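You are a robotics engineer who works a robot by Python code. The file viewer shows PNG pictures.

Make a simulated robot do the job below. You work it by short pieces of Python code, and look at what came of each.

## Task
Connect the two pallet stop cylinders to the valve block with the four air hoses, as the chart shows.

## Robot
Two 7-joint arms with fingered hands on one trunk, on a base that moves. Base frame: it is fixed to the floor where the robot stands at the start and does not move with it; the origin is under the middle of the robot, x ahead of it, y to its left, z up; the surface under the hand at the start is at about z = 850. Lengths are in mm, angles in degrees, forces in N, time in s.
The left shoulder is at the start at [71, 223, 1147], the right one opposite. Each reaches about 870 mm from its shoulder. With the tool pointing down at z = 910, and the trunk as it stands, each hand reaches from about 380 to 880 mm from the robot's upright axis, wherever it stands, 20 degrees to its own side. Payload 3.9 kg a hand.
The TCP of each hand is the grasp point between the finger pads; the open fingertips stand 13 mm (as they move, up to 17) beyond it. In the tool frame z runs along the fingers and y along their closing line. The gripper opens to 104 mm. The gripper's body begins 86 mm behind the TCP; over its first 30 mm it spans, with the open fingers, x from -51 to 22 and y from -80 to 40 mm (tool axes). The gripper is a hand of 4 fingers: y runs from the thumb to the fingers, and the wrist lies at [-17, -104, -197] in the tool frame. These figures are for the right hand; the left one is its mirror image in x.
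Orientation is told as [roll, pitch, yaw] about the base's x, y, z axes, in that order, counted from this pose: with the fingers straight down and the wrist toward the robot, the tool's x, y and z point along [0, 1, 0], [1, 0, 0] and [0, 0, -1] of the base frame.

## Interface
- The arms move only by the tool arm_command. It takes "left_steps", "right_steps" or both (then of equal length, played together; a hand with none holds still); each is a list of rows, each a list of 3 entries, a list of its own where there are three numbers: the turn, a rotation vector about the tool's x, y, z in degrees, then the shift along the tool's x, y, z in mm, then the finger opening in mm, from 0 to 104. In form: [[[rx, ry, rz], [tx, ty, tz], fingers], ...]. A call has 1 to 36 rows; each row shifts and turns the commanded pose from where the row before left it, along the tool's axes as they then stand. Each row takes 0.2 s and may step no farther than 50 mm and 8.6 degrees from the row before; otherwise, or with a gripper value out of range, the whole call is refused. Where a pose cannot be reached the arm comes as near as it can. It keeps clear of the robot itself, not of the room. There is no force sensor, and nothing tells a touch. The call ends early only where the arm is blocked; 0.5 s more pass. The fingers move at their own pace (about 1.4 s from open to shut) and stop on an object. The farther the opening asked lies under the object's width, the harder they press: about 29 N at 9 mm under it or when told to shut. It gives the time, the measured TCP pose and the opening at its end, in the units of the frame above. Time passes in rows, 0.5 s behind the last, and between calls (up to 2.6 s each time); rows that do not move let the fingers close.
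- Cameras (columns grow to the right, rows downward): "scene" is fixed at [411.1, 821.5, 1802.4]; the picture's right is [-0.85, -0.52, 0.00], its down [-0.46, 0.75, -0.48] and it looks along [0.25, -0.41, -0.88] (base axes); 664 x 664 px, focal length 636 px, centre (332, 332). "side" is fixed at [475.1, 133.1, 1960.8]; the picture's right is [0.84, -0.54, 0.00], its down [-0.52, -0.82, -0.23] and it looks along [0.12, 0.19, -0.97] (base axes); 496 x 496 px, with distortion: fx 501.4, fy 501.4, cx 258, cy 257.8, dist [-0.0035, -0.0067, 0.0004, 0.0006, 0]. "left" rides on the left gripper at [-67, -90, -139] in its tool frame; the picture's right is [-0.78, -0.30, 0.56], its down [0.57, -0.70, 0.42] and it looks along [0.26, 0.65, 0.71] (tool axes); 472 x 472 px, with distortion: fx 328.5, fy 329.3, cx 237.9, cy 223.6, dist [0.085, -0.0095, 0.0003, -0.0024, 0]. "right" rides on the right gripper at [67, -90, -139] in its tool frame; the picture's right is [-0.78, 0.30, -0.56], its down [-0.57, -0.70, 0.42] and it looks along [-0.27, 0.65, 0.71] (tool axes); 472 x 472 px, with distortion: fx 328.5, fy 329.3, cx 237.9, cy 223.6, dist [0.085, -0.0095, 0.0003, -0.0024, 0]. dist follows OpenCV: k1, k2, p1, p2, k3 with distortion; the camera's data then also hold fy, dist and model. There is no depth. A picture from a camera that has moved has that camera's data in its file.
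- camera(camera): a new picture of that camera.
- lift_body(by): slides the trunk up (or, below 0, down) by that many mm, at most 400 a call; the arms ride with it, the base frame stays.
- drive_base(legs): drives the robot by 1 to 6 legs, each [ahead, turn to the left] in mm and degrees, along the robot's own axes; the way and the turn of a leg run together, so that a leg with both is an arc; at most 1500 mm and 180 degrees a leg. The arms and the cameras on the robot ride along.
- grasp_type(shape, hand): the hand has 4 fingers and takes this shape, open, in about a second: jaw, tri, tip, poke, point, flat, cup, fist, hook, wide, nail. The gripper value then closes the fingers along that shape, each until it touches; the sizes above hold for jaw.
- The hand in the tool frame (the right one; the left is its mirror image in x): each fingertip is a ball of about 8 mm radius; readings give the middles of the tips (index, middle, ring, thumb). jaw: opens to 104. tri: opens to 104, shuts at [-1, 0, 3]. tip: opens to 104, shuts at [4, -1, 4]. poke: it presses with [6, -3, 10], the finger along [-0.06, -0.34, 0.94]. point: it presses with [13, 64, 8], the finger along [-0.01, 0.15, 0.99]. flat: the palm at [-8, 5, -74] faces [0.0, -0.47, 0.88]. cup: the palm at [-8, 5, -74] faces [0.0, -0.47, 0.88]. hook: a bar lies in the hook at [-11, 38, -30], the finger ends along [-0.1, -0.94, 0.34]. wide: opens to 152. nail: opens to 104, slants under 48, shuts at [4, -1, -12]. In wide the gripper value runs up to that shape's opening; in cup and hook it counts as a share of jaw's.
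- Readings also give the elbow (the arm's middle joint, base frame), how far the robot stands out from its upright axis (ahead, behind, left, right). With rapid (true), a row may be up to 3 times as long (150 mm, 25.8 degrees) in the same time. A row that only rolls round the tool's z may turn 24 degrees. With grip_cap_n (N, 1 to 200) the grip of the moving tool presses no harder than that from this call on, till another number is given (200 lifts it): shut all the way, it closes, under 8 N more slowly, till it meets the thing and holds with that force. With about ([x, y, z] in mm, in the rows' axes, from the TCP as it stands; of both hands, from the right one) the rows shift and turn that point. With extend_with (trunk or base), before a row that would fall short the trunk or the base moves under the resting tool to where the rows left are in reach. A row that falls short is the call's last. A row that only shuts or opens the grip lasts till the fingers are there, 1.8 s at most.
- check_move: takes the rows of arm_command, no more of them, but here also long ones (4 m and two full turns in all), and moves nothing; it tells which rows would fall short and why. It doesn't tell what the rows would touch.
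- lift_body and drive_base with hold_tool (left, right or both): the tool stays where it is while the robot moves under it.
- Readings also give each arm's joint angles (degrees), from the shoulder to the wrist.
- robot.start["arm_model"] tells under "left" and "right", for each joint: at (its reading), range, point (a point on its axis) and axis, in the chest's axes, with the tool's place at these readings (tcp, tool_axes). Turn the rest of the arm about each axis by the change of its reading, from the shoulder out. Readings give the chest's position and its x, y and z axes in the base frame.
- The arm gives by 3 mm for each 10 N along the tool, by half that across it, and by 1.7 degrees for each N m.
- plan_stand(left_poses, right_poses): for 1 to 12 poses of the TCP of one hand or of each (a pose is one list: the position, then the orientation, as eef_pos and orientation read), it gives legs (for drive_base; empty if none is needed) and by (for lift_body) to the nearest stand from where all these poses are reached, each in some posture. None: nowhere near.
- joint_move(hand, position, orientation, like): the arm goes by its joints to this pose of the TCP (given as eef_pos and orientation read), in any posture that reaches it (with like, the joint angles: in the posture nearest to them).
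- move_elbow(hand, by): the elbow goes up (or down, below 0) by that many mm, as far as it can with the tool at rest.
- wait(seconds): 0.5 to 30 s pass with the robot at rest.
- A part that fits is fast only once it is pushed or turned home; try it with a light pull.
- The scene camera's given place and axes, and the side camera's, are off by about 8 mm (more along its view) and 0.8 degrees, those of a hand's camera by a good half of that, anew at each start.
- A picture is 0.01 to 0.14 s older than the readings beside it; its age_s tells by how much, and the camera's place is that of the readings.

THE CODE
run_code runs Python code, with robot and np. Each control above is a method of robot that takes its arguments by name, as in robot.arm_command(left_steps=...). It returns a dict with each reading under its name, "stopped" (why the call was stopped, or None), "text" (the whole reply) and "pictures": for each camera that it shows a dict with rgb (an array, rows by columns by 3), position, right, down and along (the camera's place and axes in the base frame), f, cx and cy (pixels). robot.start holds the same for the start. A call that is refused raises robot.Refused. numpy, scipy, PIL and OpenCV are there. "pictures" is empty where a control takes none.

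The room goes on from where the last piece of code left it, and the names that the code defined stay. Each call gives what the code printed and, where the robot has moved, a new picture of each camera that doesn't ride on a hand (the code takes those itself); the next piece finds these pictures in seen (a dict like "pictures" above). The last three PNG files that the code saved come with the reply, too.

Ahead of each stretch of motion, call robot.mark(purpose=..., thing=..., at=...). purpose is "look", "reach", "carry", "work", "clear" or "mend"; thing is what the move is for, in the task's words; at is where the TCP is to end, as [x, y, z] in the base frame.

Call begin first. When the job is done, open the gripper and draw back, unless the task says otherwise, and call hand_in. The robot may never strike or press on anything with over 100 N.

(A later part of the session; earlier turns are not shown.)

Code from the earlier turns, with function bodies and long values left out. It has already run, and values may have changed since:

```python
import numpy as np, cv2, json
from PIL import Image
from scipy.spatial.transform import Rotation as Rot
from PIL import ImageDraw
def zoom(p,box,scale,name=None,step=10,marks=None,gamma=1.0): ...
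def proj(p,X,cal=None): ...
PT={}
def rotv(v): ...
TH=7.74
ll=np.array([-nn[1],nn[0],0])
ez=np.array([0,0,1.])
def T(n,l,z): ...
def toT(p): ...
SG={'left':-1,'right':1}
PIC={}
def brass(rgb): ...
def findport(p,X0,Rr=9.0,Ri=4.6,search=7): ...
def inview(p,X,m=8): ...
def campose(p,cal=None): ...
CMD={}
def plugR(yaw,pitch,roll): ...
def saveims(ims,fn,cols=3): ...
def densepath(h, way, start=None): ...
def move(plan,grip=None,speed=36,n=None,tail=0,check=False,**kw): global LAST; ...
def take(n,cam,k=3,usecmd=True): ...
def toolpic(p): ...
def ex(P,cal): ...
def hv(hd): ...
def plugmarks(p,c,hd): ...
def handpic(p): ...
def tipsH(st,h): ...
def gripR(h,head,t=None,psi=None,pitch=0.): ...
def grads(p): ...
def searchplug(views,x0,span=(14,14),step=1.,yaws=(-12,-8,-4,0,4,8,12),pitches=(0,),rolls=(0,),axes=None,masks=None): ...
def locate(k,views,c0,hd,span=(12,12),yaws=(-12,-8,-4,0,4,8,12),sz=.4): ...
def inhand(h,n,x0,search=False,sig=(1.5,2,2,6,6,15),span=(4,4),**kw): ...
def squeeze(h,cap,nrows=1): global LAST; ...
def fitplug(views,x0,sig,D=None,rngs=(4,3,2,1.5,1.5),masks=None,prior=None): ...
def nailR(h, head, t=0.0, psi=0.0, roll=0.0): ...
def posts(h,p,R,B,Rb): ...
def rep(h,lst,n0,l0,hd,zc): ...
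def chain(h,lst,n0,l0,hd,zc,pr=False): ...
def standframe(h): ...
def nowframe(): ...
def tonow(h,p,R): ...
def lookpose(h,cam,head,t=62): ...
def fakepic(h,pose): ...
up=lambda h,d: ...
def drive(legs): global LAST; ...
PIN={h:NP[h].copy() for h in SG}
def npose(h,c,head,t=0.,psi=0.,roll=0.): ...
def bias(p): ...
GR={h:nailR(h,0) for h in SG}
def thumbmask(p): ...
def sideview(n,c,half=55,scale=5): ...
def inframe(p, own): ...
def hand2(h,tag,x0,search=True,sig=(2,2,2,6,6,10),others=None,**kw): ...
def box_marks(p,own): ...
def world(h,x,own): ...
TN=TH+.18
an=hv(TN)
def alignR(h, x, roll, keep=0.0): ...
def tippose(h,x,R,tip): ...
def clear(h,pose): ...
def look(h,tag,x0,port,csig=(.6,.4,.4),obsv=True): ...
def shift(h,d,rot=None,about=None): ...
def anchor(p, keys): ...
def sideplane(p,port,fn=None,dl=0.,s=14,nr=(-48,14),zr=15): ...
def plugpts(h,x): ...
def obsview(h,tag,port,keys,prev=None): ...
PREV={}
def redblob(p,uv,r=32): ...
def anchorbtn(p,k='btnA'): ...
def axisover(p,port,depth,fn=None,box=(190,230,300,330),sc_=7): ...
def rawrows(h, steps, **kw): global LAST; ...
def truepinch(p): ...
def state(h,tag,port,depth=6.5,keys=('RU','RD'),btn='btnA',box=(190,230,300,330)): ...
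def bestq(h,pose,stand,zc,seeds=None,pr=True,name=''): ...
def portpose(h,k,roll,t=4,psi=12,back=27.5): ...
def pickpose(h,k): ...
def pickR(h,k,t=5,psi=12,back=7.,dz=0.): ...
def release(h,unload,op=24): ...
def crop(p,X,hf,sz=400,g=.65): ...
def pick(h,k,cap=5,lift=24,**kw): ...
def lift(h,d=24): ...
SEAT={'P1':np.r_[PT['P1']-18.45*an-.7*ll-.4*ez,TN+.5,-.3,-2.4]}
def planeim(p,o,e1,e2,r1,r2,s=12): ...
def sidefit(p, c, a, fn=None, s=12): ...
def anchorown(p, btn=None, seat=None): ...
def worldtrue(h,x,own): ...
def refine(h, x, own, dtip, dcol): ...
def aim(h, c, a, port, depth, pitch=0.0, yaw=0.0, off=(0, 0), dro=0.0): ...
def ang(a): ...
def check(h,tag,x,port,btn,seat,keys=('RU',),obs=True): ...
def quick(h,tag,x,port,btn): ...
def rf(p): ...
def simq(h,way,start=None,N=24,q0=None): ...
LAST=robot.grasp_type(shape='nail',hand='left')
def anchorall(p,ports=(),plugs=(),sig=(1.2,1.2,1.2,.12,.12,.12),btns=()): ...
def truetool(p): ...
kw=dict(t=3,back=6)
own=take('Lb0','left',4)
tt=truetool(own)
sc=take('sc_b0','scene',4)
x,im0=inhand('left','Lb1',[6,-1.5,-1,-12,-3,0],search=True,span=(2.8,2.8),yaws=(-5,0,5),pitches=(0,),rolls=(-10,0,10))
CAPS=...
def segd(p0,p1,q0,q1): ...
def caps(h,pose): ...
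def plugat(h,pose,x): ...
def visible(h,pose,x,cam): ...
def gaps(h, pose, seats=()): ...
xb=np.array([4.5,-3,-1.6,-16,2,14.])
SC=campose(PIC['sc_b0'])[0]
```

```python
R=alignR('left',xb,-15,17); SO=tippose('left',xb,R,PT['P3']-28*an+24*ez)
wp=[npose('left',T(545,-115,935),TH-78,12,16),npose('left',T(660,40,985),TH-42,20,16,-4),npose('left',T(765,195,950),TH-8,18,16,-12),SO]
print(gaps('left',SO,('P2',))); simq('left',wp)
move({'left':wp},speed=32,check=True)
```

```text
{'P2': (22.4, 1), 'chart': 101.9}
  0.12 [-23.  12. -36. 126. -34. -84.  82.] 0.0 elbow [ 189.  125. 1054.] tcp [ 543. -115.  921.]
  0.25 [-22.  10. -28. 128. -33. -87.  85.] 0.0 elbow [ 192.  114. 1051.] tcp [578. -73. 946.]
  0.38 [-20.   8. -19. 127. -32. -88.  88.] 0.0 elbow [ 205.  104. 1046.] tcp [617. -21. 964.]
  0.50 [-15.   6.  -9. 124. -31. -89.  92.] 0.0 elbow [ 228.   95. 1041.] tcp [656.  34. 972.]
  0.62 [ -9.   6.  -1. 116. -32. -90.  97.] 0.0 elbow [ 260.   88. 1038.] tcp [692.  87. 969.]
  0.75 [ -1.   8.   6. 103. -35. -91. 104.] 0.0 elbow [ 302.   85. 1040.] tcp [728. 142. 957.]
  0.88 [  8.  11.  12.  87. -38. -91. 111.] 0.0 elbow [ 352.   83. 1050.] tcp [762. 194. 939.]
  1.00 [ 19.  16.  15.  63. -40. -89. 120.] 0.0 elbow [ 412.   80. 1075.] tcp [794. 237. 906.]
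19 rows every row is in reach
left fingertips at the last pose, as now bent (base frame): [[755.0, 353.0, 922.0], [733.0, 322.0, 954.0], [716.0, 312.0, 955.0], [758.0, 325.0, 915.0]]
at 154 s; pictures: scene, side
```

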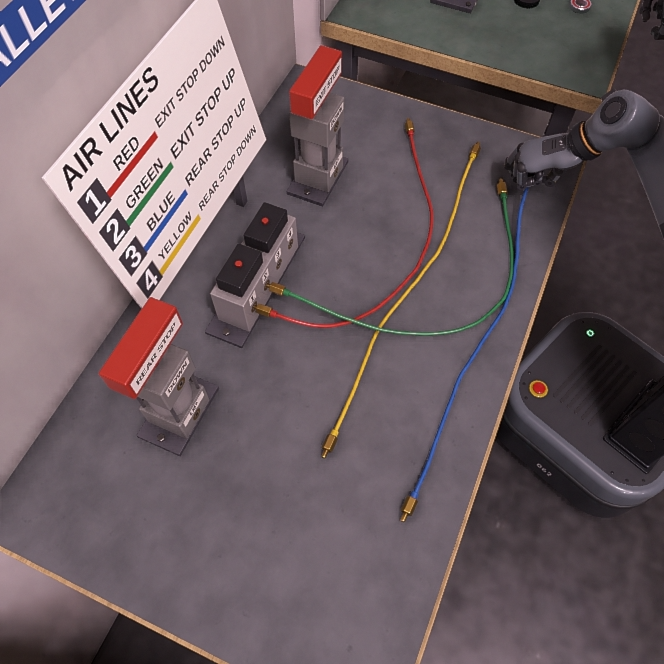

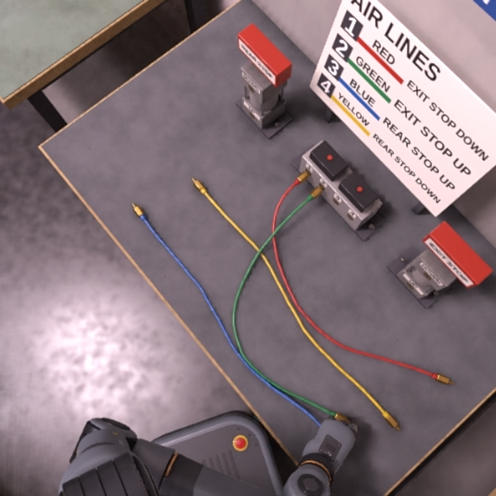

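```python
move({'left':wp},speed=32,grip_cap_n=9)
own=take('Lb3','left',5); sc=take('sc_b3','scene',8); sd=take('sd_b3','side',5)
x,im=inhand('left','Lb3i',xb,search=True,span=(2.1,2.1),yaws=(-4,0,4),pitches=(-4,0,4),rolls=(-6,0,6))
c,a=plugat('left',own['tool'],xb)
zoom(own,(0,0,472,472),1.6,'b.png',step=50,gamma=.7,marks=[proj(own,PT[k]) for k in ('btnA','btnB','VFL','VFR','P1','P2','P3','P4') if inview(own,PT[k])])
u=proj(sc,c+15*a); saveims([im,np.array(zoom(sc,(u[0]-30,u[1]-30,u[0]+30,u[1]+30),7.5,None,10,[proj(sc,c+k*a) for k in (25,12,-12)]+[proj(sc,PT[k]) for k in ('P2','P3','P4')],.65).resize((450,450)))],'a.png')
```

```text
left pinch [793.3  237.33 919.16] err [-1.95  3.09  1.38] [ 0.05 -0.01  0.17] w 10.4 tips [-8.4, 9.4, -12.1] [-0.2, -16.9, -13.0] q [ 17.  20.   9.  64. -33. -92. 122.]
t 158.0 stopped None
Lb3i plug [  3.06  -2.71  -3.2  -17.95   3.37  13.08] sd [0.31 0.43 0.62 0.35 0.6  0.82] tip [ 26.8  -10.4   -1.73]
   fingertips [[4.4, 10.4, 0.1], [-3.8, -15.9, 1.0]] w 10.4
at 158 s; pictures: scene, side, b.png, a.png
```

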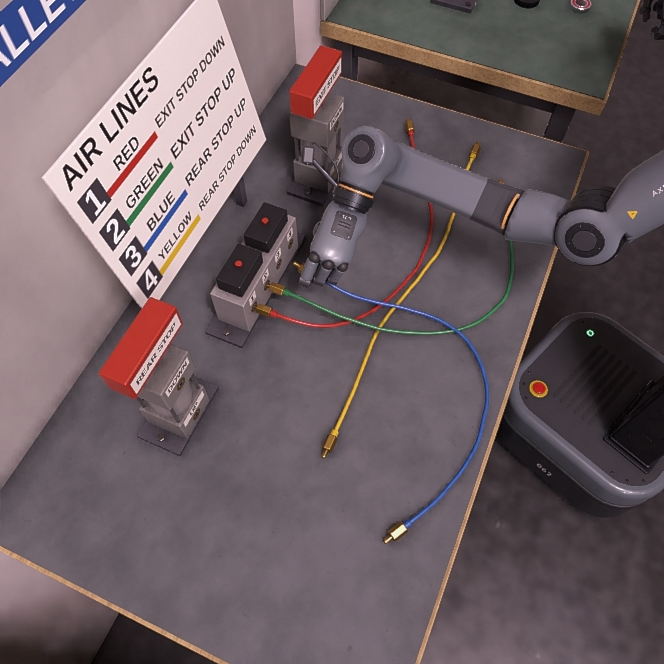

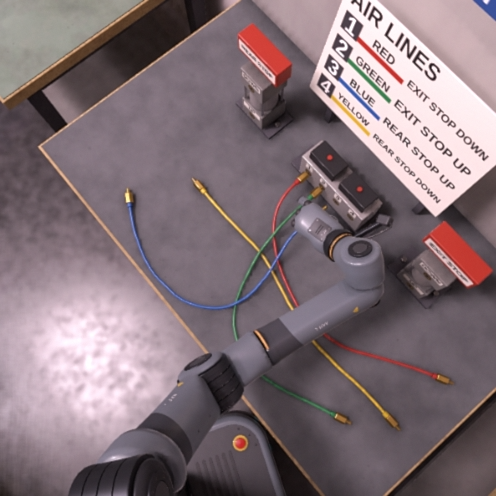

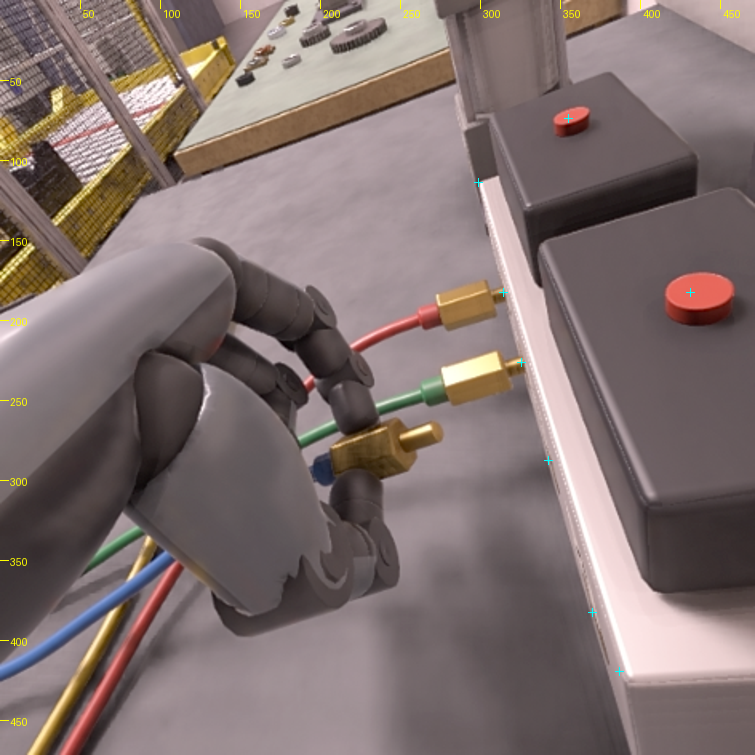

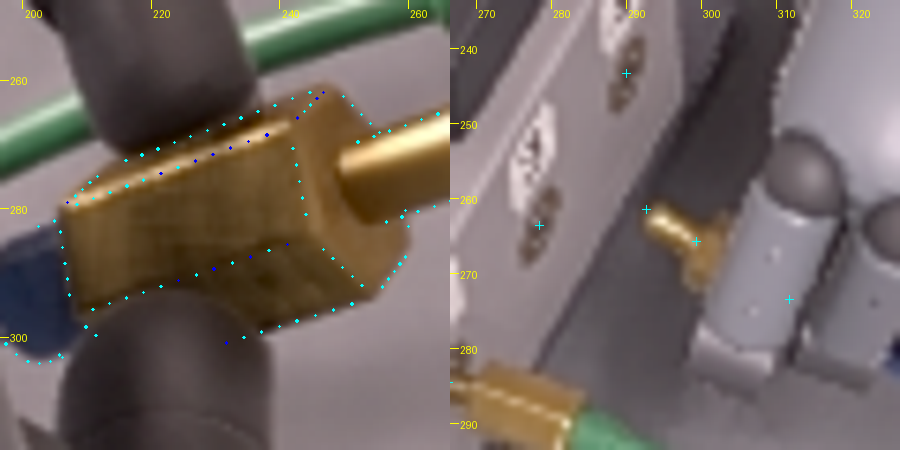

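```python
def fitseat(k,views,roll0=None,show=None):
    x0=np.r_[PT[k]-18.5*an-.3*ez,TN,.5,0]
    x0=searchplug(views,x0,(.1,.1),.5,yaws=(0,),rolls=(-25,-15,-5,5,15,25),axes=(an,ll)); x0[:3]=PT[k]-18.5*an-.3*ez
    x,sg,D,ims=fitplug(views,x0,np.array([.6,.5,.5,1,1,8]),rngs=(2,1.5,1.5)); SEAT[k]=x
    a=plugR(*x[3:])[:,0]; print(k,'depth %.1f'%((x[:3]-PT[k])@an+25),'centre',toT(x[:3]-PT[k]),'at face',toT(x[:3]+18.5*a-PT[k]),ang(a),round(x[5])); return ims
ims=fitseat('P1',[PIC['sc_i'],PIC['sd_i'],PIC['Lg0']])+fitseat('P2',[PIC['sc_i'],PIC['sd_i']])
own=take('Lb3','left',6,usecmd=False)
anchorall(own,(),('P1','P2'),btns=('btnA','btnB'),sig=(1,1,1,.15,.15,.15))
for k in ('P1','P2'):
    x,sg,D,im=fitplug([own],SEAT[k],np.array([1,1,1,1,1,8]),rngs=(2,1.5,1.5)); print(k,toT(x[:3]-SEAT[k][:3]),x[3:]-SEAT[k][3:]); ims+=im
saveims([cv2.resize(i,(350,350)) for i in ims],'a.png',4)
```

```text
P1 depth 6.5 centre [-18.51  -0.64  -0.43] at face [-0.02 -0.41 -0.57] (0.5, -0.4) -2
P2 depth 5.0 centre [-20.01  -0.89  -0.91] at face [-1.52 -0.63 -0.58] (0.6, 1.0) 13
anchor Lb3 [('P1', [0.1, 0.4]), ('P2', [-0.5, 0.2]), ('btnA', [1.3, -0.3]), ('btnB', [0.0, -0.7])] [-0.29  0.06 -0.62 -0.08 -0.04  0.05]
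P1 [0.15 0.41 0.18] [0.91 1.58 3.21]
P2 [-0.07  1.9  -1.98] [ 2.76  1.07 -1.95]
at 158 s; pictures: a.png
```

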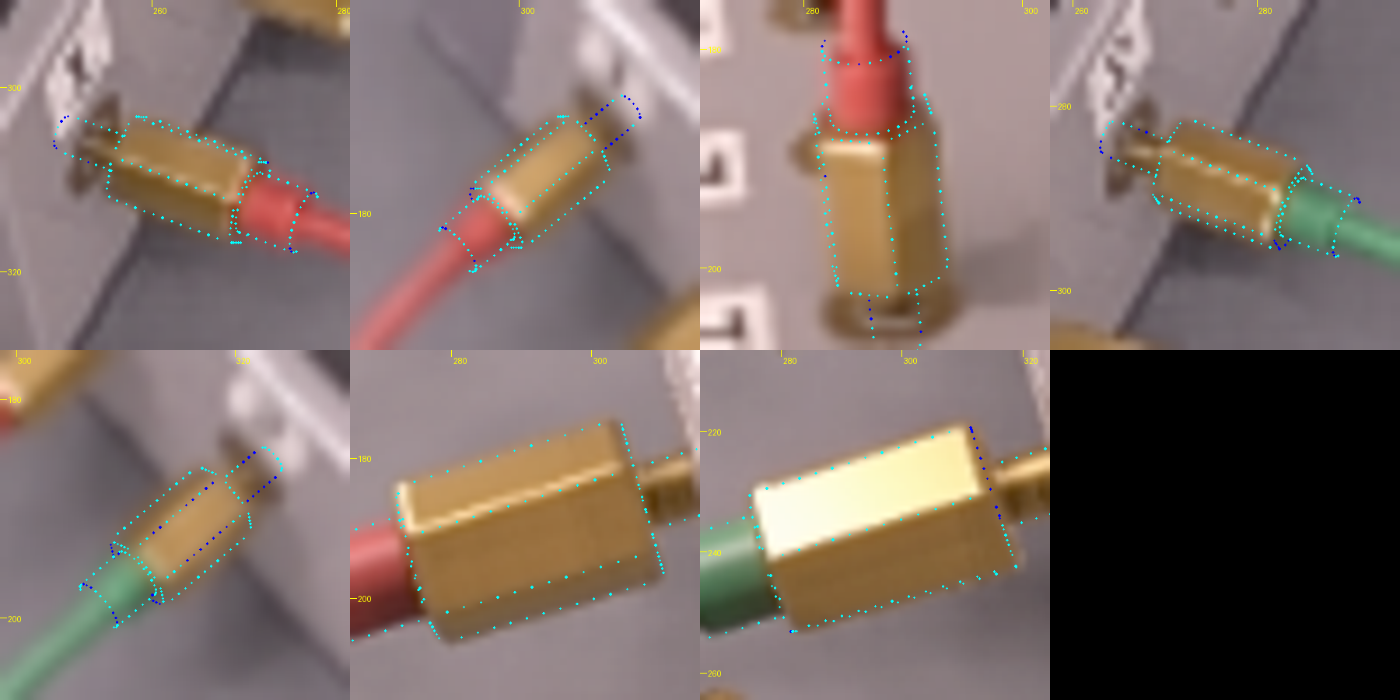

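```python
def fitheld(h,own,others,x0,sig=(2,2,2,4,4,8)):
    # world fit from an anchored own picture and other cameras; returns world pose and in-hand pose
    xt,R=truetool(own); M=R@GR[h].T; o=xt+R@PIN[h]; Rw=M@plugR(*x0[3:]); e=Rot.from_matrix(Rw).as_euler('ZYX',degrees=True)
    w0=np.r_[o+M@x0[:3],e[0],-e[1],e[2]]; vs=[own]+others
    w,sg,D,ims=fitplug(vs,w0,np.array(sig),rngs=(2.5,2,1.5,1.5),masks=[thumbmask(v) for v in vs])
    Rh=M.T@plugR(*w[3:]); e=Rot.from_matrix(Rh).as_euler('ZYX',degrees=True); x=np.r_[M.T@(w[:3]-o),e[0],-e[1],e[2]]
    return w[:3],plugR(*w[3:])[:,0],x,ims
own=PIC['Lb3']; sc=PIC['sc_b3']
c,a,x,ims=fitheld('left',own,[sc],xb); print(x,'tip',toT(c+25*a-PT['P3']),ang(a))
def across(p,c,a,us,fn=None,s=14,ur=(-30,36),half=12):
    # plane through the believed axis, facing the camera; offsets of the brass across the axis
    d=campose(p)[0]-c; e2=np.cross(a,d); e2/=np.linalg.norm(e2); e2*=np.sign(e2[2]) if abs(e2[2])>.05 else 1
    im,U,V=planeim(p,c,a,e2,ur,(-half,half),s); br=brass(im); v=V[:,0]; out=[]
    for u in us:
        j=int((u-ur[0])*s); pr=br[:,j]; m=np.abs(v)<7; bg=np.percentile(pr[m],10); w=np.clip((pr-bg)/(pr[m].max()-bg+1e-9)-.3,0,.3)*m; out.append((u,round(float((w*v).sum()/w.sum()),2),round(float(w.sum()/.3/s),1)))
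    print('across',p['name'],'dir',toT(e2),out)
    g=Image.fromarray((255*(im/255.)**.65).astype(np.uint8)); d=ImageDraw.Draw(g); X=lambda u,v:((u-ur[0])*s,(half-v)*s)
    for (u0,u1,r) in ((12,25,3.3),(-12,12,8.2),(-22.5,-12,5.6),(-42,-22.5,3.5)):
        for sg in (-1,1): d.line([X(u0,sg*r),X(u1,sg*r)],fill=(0,255,255))
    d.line([X(25,-3.3),X(25,3.3)],fill=(0,255,255)); d.line([X(-12,-8),X(-12,-6)],fill=(0,255,255)); d.line([X(-12,8),X(-12,6)],fill=(0,255,255))
    return np.array(g),e2,out
i1,e1,o1=across(own,c,a,(17,19,21,23)); i2,e2,o2=across(sc,c,a,(17,19,21,23)); saveims([i1,i2],'a.png',1)
s2=SEAT['P2']; i3,_,_=across(sc,s2[:3],plugR(*s2[3:])[:,0],(15,17)); i4,_,_=across(own,s2[:3],plugR(*s2[3:])[:,0],(15,17)); saveims([i4,i3],'b.png',1)
for k in ('P3','P4'):
    uv,s_,X=findport(sc,PT[k],10,5,5); print(k,s_,uv-proj(sc,PT[k]),toT(X-PT[k]))
```

```text
[  3.29  -2.86  -3.01 -18.34   3.93  13.93] tip [-31.34   1.15  24.73] (-7.2, 17.6)
across Lb3 dir [-0.12  0.75  0.65] [(17, 0.18, 5.6), (19, -0.04, 5.1), (21, -0.24, 4.8), (23, -0.26, 4.6)]
across sc_b3 dir [-0.25 -0.86  0.44] [(17, -0.56, 7.7), (19, -0.7, 8.2), (21, -0.75, 8.7), (23, -0.88, 8.4)]
across sc_b3 dir [ 0.   -0.88  0.48] [(15, -0.39, 7.4), (17, -0.46, 6.4)]
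across Lb3 dir [-0.02  0.71  0.71] [(15, 0.87, 6.2), (17, 0.87, 5.9)]
P3 0.60704345 [0.1  0.05] [ 0.   -0.29 -0.53]
P4 0.51945704 [0.15 0.2 ] [ 0.   -0.44 -1.12]
at 158 s; pictures: a.png, b.png
```

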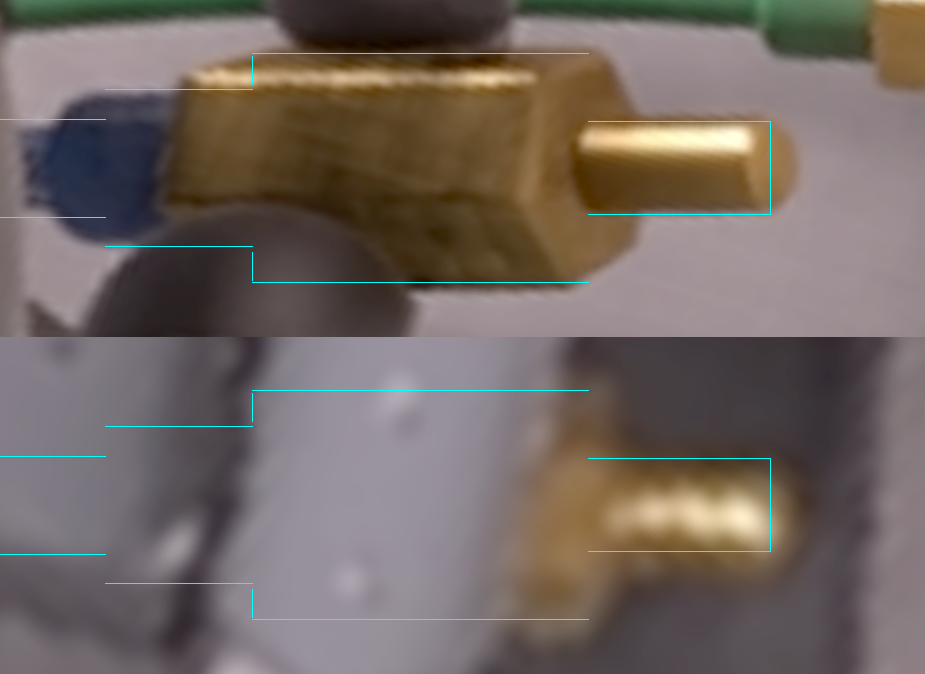

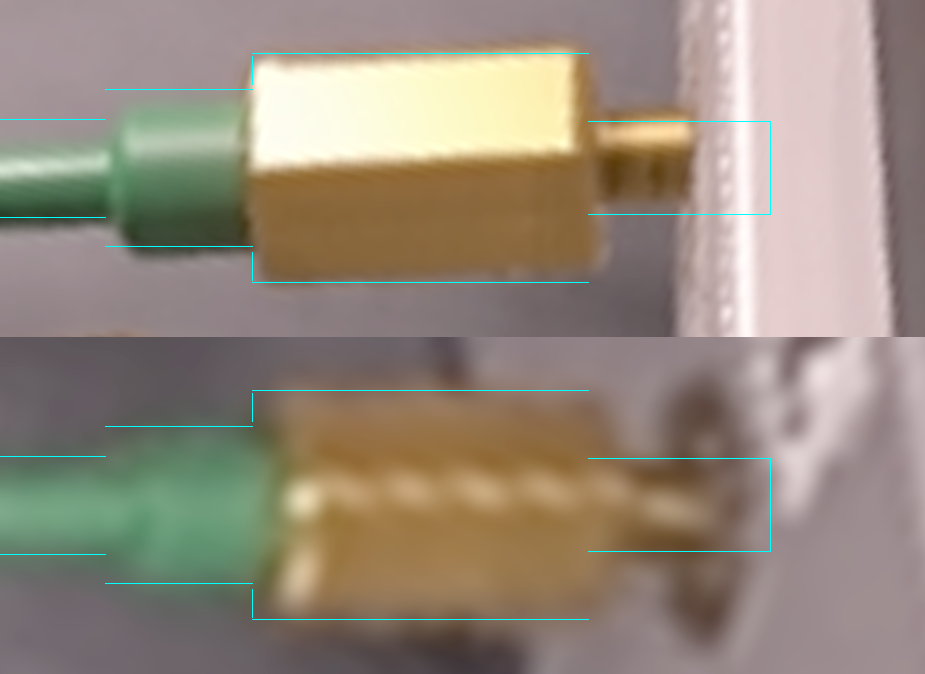

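```python
i2,e2,o2=across(sc,c,a,(17,19,21,23),s=9,ur=(-70,36),half=14)
s1=SEAT['P1']
i3,_,_=across(own,PT['P1']-18.5*an,an,(15,17),s=9,ur=(-70,36),half=14); i4,_,_=across(own,PT['P2']-20*an,an,(15,17),s=9,ur=(-70,36),half=14)
i5,_,_=across(sc,PT['P1']-18.5*an,an,(15,17),s=9,ur=(-70,36),half=14); i6,_,_=across(sc,PT['P2']-20*an,an,(15,17),s=9,ur=(-70,36),half=14)
saveims([i2],'a.png'); saveims([i3,i5,i4,i6],'b.png',1)
```

```text
across sc_b3 dir [-0.25 -0.86  0.44] [(17, -0.58, 7.7), (19, -0.7, 8.2), (21, -0.75, 8.7), (23, -0.87, 8.4)]
across Lb3 dir [-0.    0.61  0.8 ] [(15, 0.32, 6.1), (17, 0.34, 5.8)]
across Lb3 dir [-0.    0.71  0.71] [(15, -0.06, 6.1), (17, -0.0, 5.9)]
across sc_b3 dir [ 0.   -0.9   0.44] [(15, 0.51, 7.2), (17, 0.29, 6.2)]
across sc_b3 dir [ 0.   -0.88  0.48] [(15, -0.14, 7.3), (17, -0.19, 6.1)]
at 158 s; pictures: a.png, b.png
```

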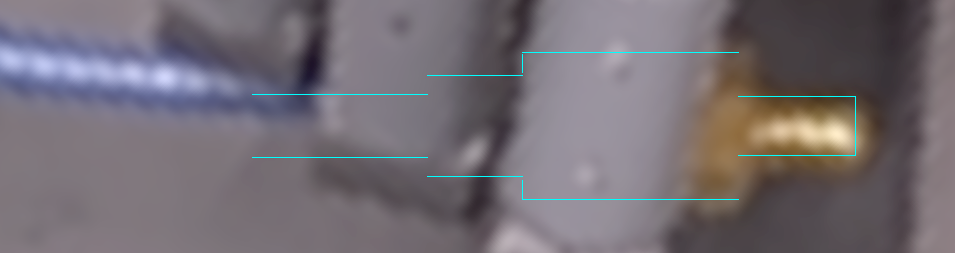

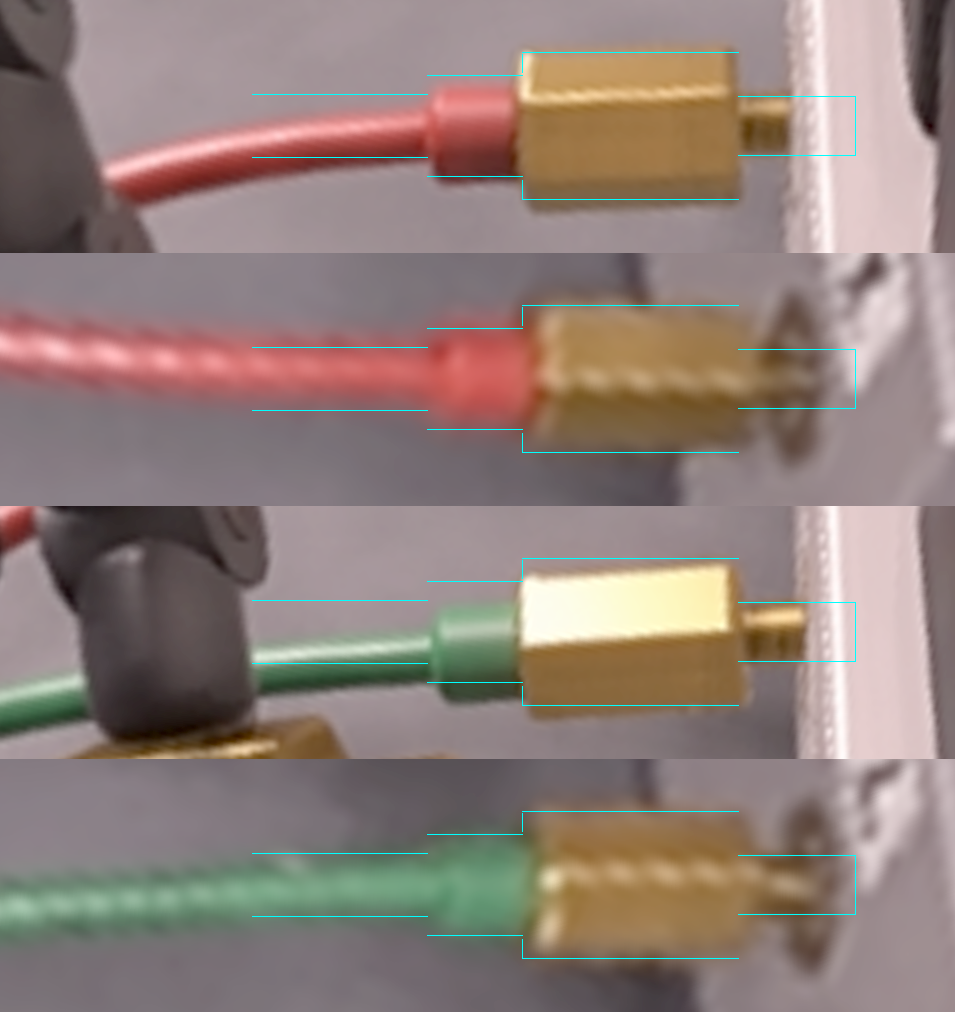

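```python
def slide(h,own,c,a,x,e2,dtip,dcol,e1=None,otip=0.,ocol=0.):
    t,_=campose(own); pts=[]
    for u,d,o in ((21,dtip,otip),(-17,dcol,ocol)):
        X=c+u*a; r=X-t; dd=(o*e1 if e1 is not None else np.zeros(3)); pts.append(X+dd+r*(d-dd@e2)/(r@e2))
    a2=pts[0]-pts[1]; a2/=np.linalg.norm(a2); c2=(pts[0]-21*a2+pts[1]+17*a2)/2
    xt,R=truetool(own); M=R@GR[h].T; ah=M.T@a2; x2=np.r_[M.T@(c2-xt-R@PIN[h]),np.degrees(np.arctan2(ah[1],ah[0])),np.degrees(np.arcsin(ah[2])),x[5]]
    return c2,a2,x2
c2,a2,xb2=slide('left',own,c,a,x,e2,-.55,1.8); print(xb2,toT(c2+25*a2-PT['P3']),ang(a2))
print('true-cmd',toT(truetool(own)[0]-CMD['left'][0]),np.degrees(Rot.from_matrix(truetool(own)[1]@CMD['left'][1].T).as_rotvec()))
sv=CMD['left']; CMD['left']=truetool(own)
for pit,yaw in ((6,-3),(5,-2),(4,0)):
    for dep in (2,4):
        A=aim('left',c2,a2,'P3',dep,pit,yaw); print(pit,yaw,dep,gaps('left',A,('P2',)),visible('left',A,xb2,SC))
```

```text
[  3.71  -3.38  -2.26 -16.56   0.41  13.93] [-30.54   1.68  24.26] (-4.4, 14.7)
true-cmd [-2.3   2.08  1.89] [ 0.03 -0.    0.23]
6 -3 2 {'block': (0.6, 7), 'solB': (12.3, 7), 'P2': (2.9, 1), 'chart': 41.2} [np.float64(0.9), np.float64(-4.5), np.float64(-9.1), np.float64(-2.7), np.float64(-6.2)]
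6 -3 4 {'block': (-1.4, 7), 'solB': (10.3, 7), 'P2': (2.9, 1), 'chart': 39.2} [np.float64(0.8), np.float64(-4.6), np.float64(-9.1), np.float64(-2.6), np.float64(-6.2)]
5 -2 2 {'block': (-0.7, 7), 'solB': (10.8, 7), 'P2': (3.5, 1), 'chart': 36.7} [np.float64(0.5), np.float64(-4.8), np.float64(-9.0), np.float64(-2.3), np.float64(-6.1)]
5 -2 4 {'block': (-2.7, 7), 'solB': (8.8, 7), 'Ehead': (14.5, 10), 'P2': (3.5, 1), 'chart': 34.7} [np.float64(0.4), np.float64(-4.9), np.float64(-9.0), np.float64(-2.2), np.float64(-6.0)]
4 0 2 {'block': (-2.9, 7), 'solB': (8.4, 7), 'Ehead': (9.5, 10), 'P2': (4.3, 1), 'chart': 30.5} [np.float64(0.7), np.float64(-4.6), np.float64(-9.2), np.float64(-2.5), np.float64(-6.2)]
4 0 4 {'block': (-4.9, 7), 'solB': (6.5, 7), 'Ehead': (7.9, 10), 'P2': (4.3, 1), 'chart': 28.5} [np.float64(0.6), np.float64(-4.7), np.float64(-9.2), np.float64(-2.4), np.float64(-6.1)]
at 158 s; pictures: none, as the robot has not moved
```

```python
A1=aim('left',c2,a2,'P3',-13,9,-3,(0,4)); A2=aim('left',c2,a2,'P3',-2.5,6,-3,dro=-1)
robot.mark(purpose='carry',thing='blue hose plug to valve port 3',at=list(A2[0]))
move({'left':[A1,A2]},n=5)
def look2(h,tag,x,port,seats=(),btns=(),ports=(),scene=True,nominal=None):
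    own=take(h[0].upper()+tag,h,5,usecmd=False); anchorall(own,ports,seats,btns=btns,sig=(1,1,1,.15,.15,.15)); tt=truetool(own); c,a=plugat(h,tt,x)
    print('believed tip',toT(c+25*a-PT[port]),ang(a),'true-cmd',toT(tt[0]-CMD[h][0]),'tips',tipsH(LAST,h).round(1).tolist(),'tilt',LAST['chest axes'][2][:2])
    cc,aa=(c,a) if nominal is None else (PT[port]+(nominal-25)*an,an)
    ims=[across(own,cc,aa,(17,19) if nominal is None else (),s=11,ur=(-50,36))[0]]
    if scene: sc=take('sc_'+tag,'scene',8); ims.append(across(sc,cc,aa,(21,23) if nominal is None else (),s=11,ur=(-50,36))[0])
    saveims(ims,'a.png',1); zoom(own,(0,0,472,472),1.6,'b.png',step=50,gamma=.7)
    return own,c,a
for k in ('P1','P2'):
    d,dl,dz={'P1':(6.5,-1.0,-.6),'P2':(5.0,-1.65,-1.75)}[k]; tipp=PT[k]; col=PT[k]+(d-42)*an+dl*ll+dz*ez; a_=(tipp-col)/np.linalg.norm(tipp-col)
    SEAT[k]=np.r_[tipp+(d-25)*a_,TN+ang(a_)[0],ang(a_)[1],SEAT[k][5]]
own,c,a=look2('left','b4',xb2,'P3',('P1','P2'),('btnA','btnB'))
```

```text
left pinch [822.67 233.2  898.9 ] err [ 2.12 -0.71 -1.02] [-0.06  0.1   0.05] w 10.4 tips [-8.4, 9.4, -12.1] [-0.2, -16.9, -13.0] q [ 32.  23.   6.  38. -31. -90. 123.]
t 159.5 stopped None
anchor Lb4 [('P1', [-3.2, 4.9]), ('P2', [3.7, -4.0]), ('btnA', [-0.1, -1.5]), ('btnB', [-1.5, 0.1])] [ 0.42 -1.18  1.82 -0.19  0.03 -0.18]
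believed tip [-0.66  1.5  -2.19] (-2.8, 6.1) true-cmd [ 1.83  1.34 -2.26] tips [[4.4, 10.4, 0.1], [-3.8, -15.9, 1.0]] tilt [0.0002, 0.0]
across Lb4 dir [-0.04  0.73  0.68] [(17, -2.9, 4.3), (19, -1.1, 5.7)]
across sc_b4 dir [-0.09 -0.87  0.48] [(21, 1.95, 6.7), (23, 2.19, 5.4)]
at 159 s; pictures: scene, side, a.png, b.png
```

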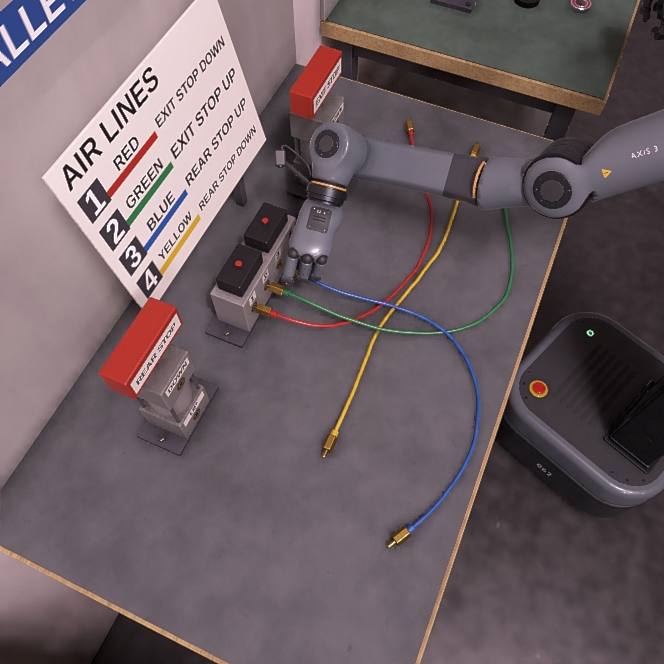

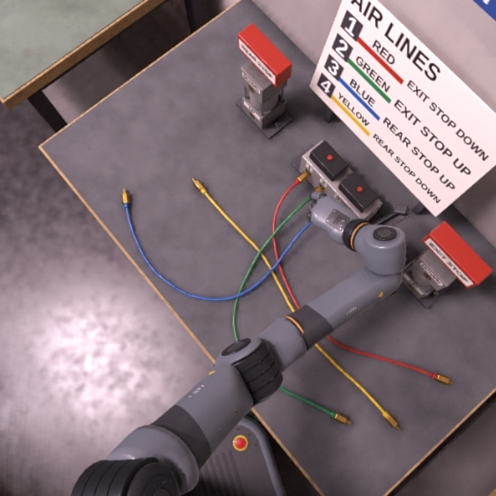

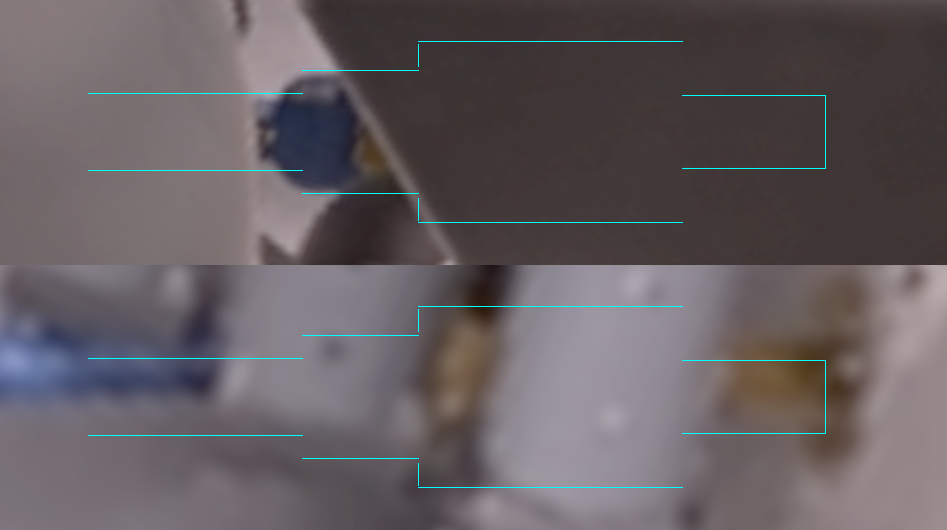

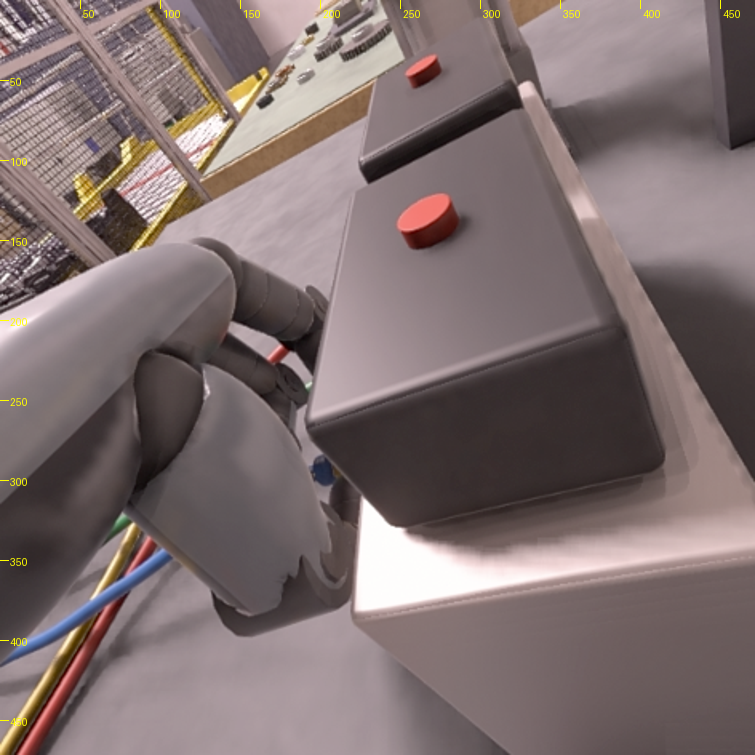

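```python
own=PIC['Lb4']
for btns in ((),('btnA','btnB')):
    if btns: anchorall(own,(),(),btns=btns,sig=(1,1,1,.15,.15,.15))
    else: own['dev']=np.zeros(6)
    tt=truetool(own); c,a=plugat('left',tt,xb2); print('tip',toT(c+25*a-PT['P3']),ang(a),'true-cmd',toT(tt[0]-CMD['left'][0]))
o3=PIC['Lb3']; d3=o3['dev'].copy(); t3=truetool(o3)[0]; anchorall(o3,(),(),btns=('btnA','btnB'),sig=(1,1,1,.15,.15,.15)); print('btn-only minus full anchor at Lb3',toT(truetool(o3)[0]-t3)); o3['dev']=d3
saveims([across(PIC['sc_b4'],PT['P3']-27.5*plugR(TN-3,6,0)[:,0],plugR(TN-3,6,0)[:,0],(18,20,21),s=11,ur=(-50,36))[0]],'a.png')
zoom(own,(170,230,290,400),5,'b.png',step=20,gamma=.7,marks=[proj(own,PT['VFR'])]+[proj(own,PT['VFR']+d*ll) for d in (15,30,45)])
```

```text
tip [-0.79 -0.29 -1.41] (-2.9, 5.9) true-cmd [ 1.69 -0.33 -1.37]
anchor Lb4 [('btnA', [0.2, 0.2]), ('btnB', [-0.2, -0.2])] [-0.13 -0.34 -0.    0.    0.    0.01]
tip [-0.79 -0.07 -1.12] (-2.9, 5.9) true-cmd [ 1.69 -0.1  -1.09]
anchor Lb3 [('btnA', [0.6, -0.0]), ('btnB', [-0.3, -0.0])] [ 0.1  -0.04  0.13  0.01  0.02  0.02]
btn-only minus full anchor at Lb3 [ 0.46  0.88 -0.43]
across sc_b4 dir [-0.09 -0.87  0.48] [(18, -0.39, 6.7), (20, -0.19, 6.5), (21, -0.18, 6.6)]
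at 159 s; pictures: a.png, b.png
```

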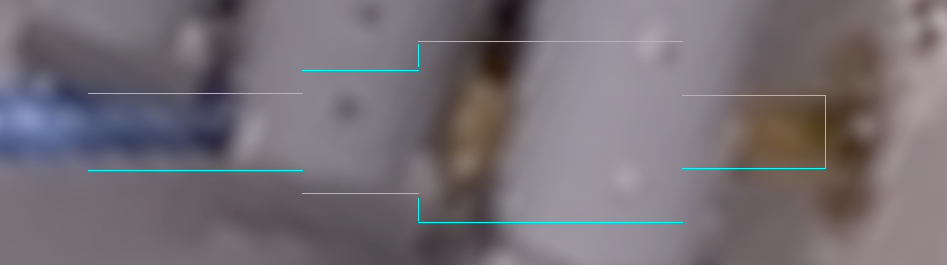

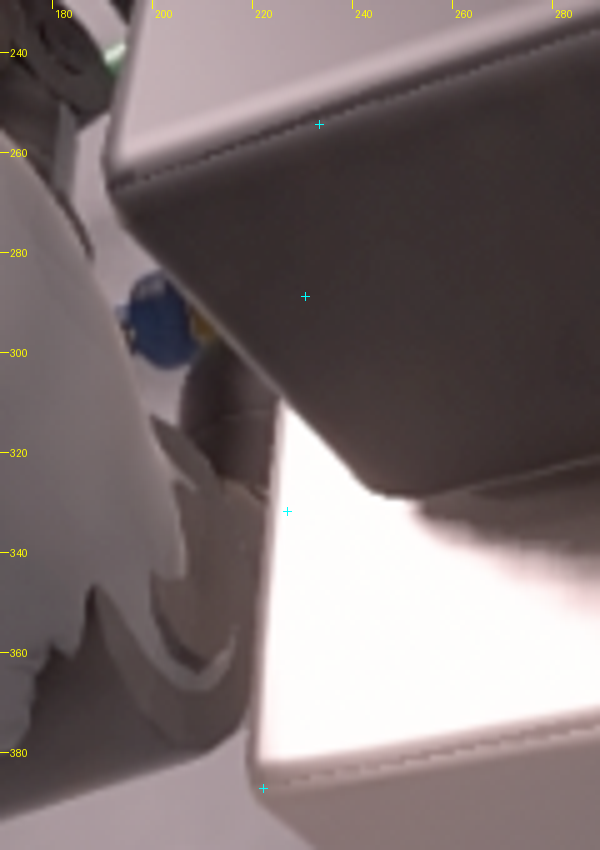

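```python
def leaned(h,x,roll,lean,port,depth,off=(0,0)):
    # hand pose for the plug on the port axis, the hand pivoted back about the line through the fingertips
    R=alignR(h,x,roll); p,R=tippose(h,x,R,PT[port]+depth*an+off[0]*ll+off[1]*ez); M=R@GR[h].T; o=p+R@PIN[h]
    t=tipsH(LAST,h); mid=o+M@t.mean(0); w=M@(t[0]-t[1]); w/=np.linalg.norm(w); w*=np.sign(w@ll); Q=rotv(-lean*w)
    return mid+Q@(p-mid),Q@R
anchorall(own,(),(),btns=('btnA','btnB'),sig=(1,1,1,.15,.15,.15)); tt=truetool(own); CMD['left']=(tt[0]-.3*an-.35*ll+.25*ez,tt[1]); BB=-.3*an-.35*ll+.25*ez
c,a=plugat('left',CMD['left'],xb2); print(toT(c+25*a-PT['P3']))
E0=aim('left',c,a,'P3',0,6,-3); E1=aim('left',c,a,'P3',2.2,6,-3); E2=leaned('left',xb2,-16,16,'P3',4)
print(gaps('left',E1,('P2',)),gaps('left',E2,('P2',)),gaps('left',leaned('left',xb2,-16,16,'P3',10),('P2',)))
robot.mark(purpose='work',thing='blue hose plug into valve port 3',at=list(E2[0]))
f,L=densepath('left',[E2],E1)
rawrows('left',[(E0,0),(E1,0),(E1,0),(f(.25),0),(f(.55),0),(f(.85),0),(E2,0)])
def look3(h,tag,port,depth,btns=(),seats=(),ports=(),prev=True):
    own=take(h[0].upper()+tag,h,5,usecmd=False); anchorall(own,ports,seats,btns=btns,sig=(1.2,1.2,1.2,.15,.15,.15)); tt=truetool(own)
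    print('true-cmd',toT(tt[0]+BB-CMD[h][0]),'pinch',toT(tt[0]+BB+tt[1]@PIN[h]),'tips',tipsH(LAST,h).round(1).tolist(),'tilt',LAST['chest axes'][2][:2])
    sc=take('sc_'+tag,'scene',8); cc=PT[port]+(depth-25)*an
    im=np.vstack([across(own,cc-BB,an,(),s=10,ur=(-50,32))[0],across(sc,cc,an,(),s=10,ur=(-50,32))[0]])
    saveims([PREV['l3'],im] if prev and 'l3' in PREV else [im],'a.png',2); PREV['l3']=im
    return own
own=look3('left','b5','P3',4,('btnA','btnB'),prev=False); zoom(own,(0,0,472,472),1.6,'b.png',step=50,gamma=.7)
```

```text
anchor Lb4 [('btnA', [0.2, 0.2]), ('btnB', [-0.2, -0.2])] [-0.13 -0.34 -0.    0.    0.    0.01]
[-1.09 -0.42 -0.87]
{'block': (0.4, 7), 'solB': (12.2, 7), 'P2': (3.4, 1), 'chart': 40.5} {'block': (3.9, 7), 'P2': (6.5, 1), 'chart': 67.0} {'block': (-2.1, 7), 'solB': (9.8, 7), 'P2': (6.5, 1), 'chart': 61.0}
left pinch [826.15 231.91 902.44] err [-1.06 -0.52 -0.3 ] [ 0.13 -0.    0.05] w 8.6 tips [-7.8, 9.9, -10.6] [0.4, -15.4, -13.0] q [ 25.  21.   7.  49. -33. -87. 128.]
t 161.3 stopped None
anchor Lb5 [('btnA', [0.6, 0.2]), ('btnB', [-0.4, -0.6])] [ 0.01 -1.54 -0.05  0.03  0.02  0.01]
true-cmd [-1.16  0.79  0.38] pinch [826.05 233.22 903.11] tips [[3.8, 10.9, -1.4], [-4.4, -14.4, 1.0]] tilt [-0.0002, 0.0003]
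across Lb5 dir [-0.    0.78  0.63] []
across sc_b5 dir [ 0.   -0.86  0.51] []
at 161 s; pictures: scene, side, a.png, b.png
```

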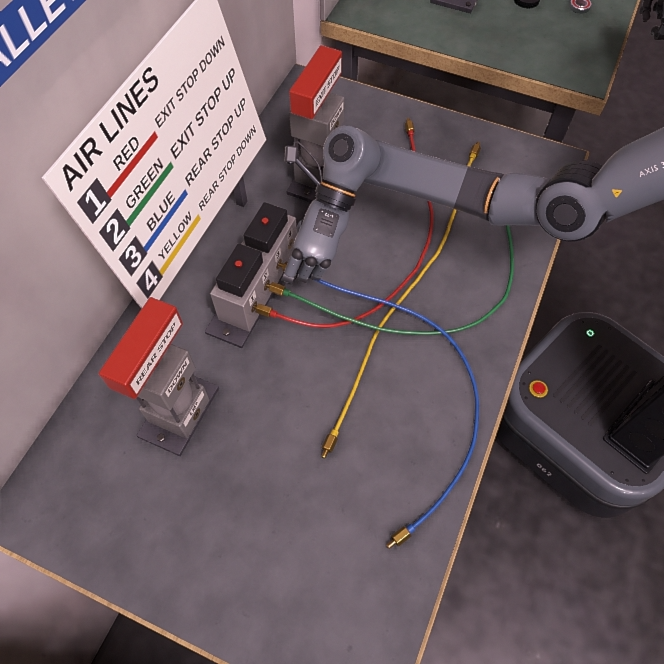

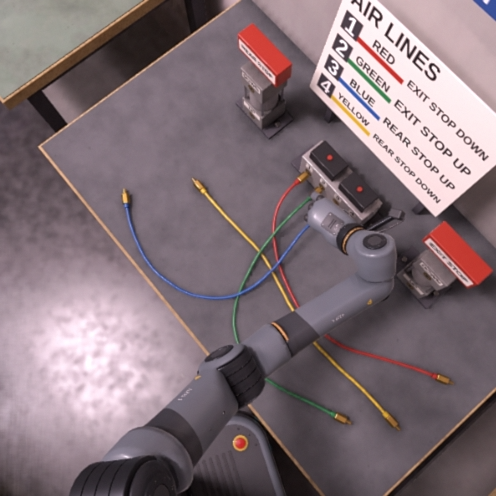

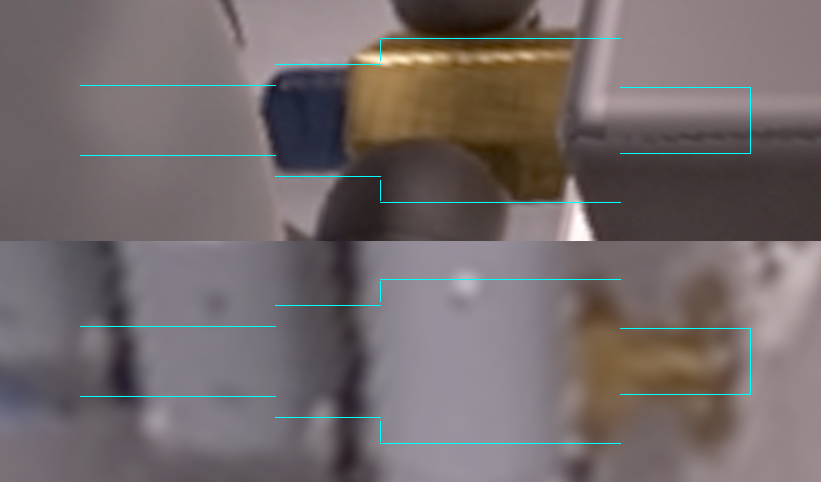

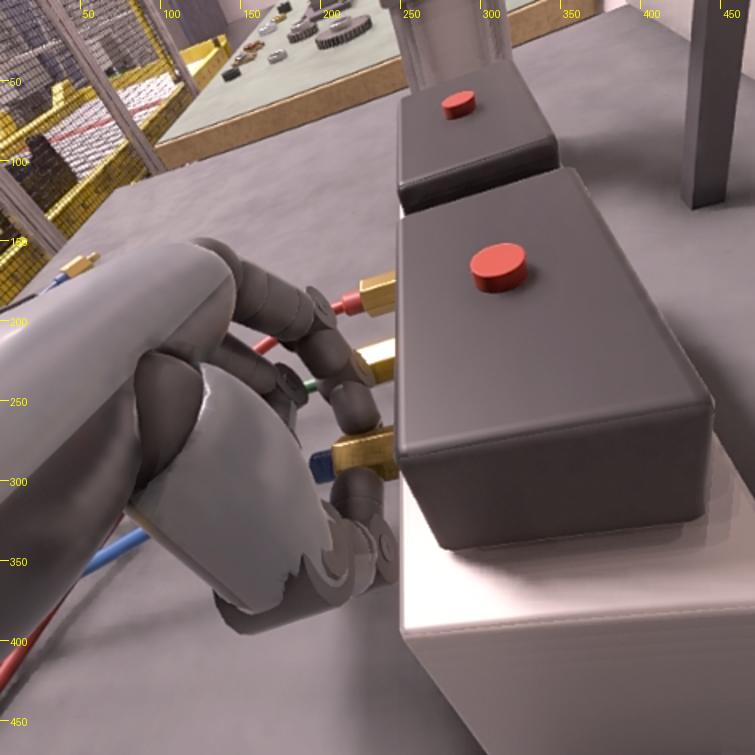

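```python
move({'left':[shift('left',3.5*an-1.6*ll+1.0*ez)]},n=3,grip_cap_n=14)
own=look3('left','b6','P3',4,('btnA','btnB'))
```

```text
left pinch [828.98 233.25 901.74] err [-1.76  2.4  -2.  ] [0.09 0.09 0.17] w 8.2 tips [-7.9, 8.9, -11.8] [0.8, -15.1, -13.6] q [ 26.  22.   7.  48. -33. -86. 128.]
t 162.1 stopped None
anchor Lb6 [('btnA', [0.8, -0.1]), ('btnB', [-0.6, -0.1])] [-0.46 -0.48  0.07  0.02  0.02  0.02]
true-cmd [-2.99  2.41 -0.38] pinch [827.74 233.27 903.36] tips [[3.9, 9.9, -0.2], [-4.8, -14.1, 1.6]] tilt [-0.0006, 0.0002]
across Lb6 dir [-0.    0.78  0.63] []
across sc_b6 dir [ 0.   -0.86  0.51] []
at 162 s; pictures: scene, side, a.png
```

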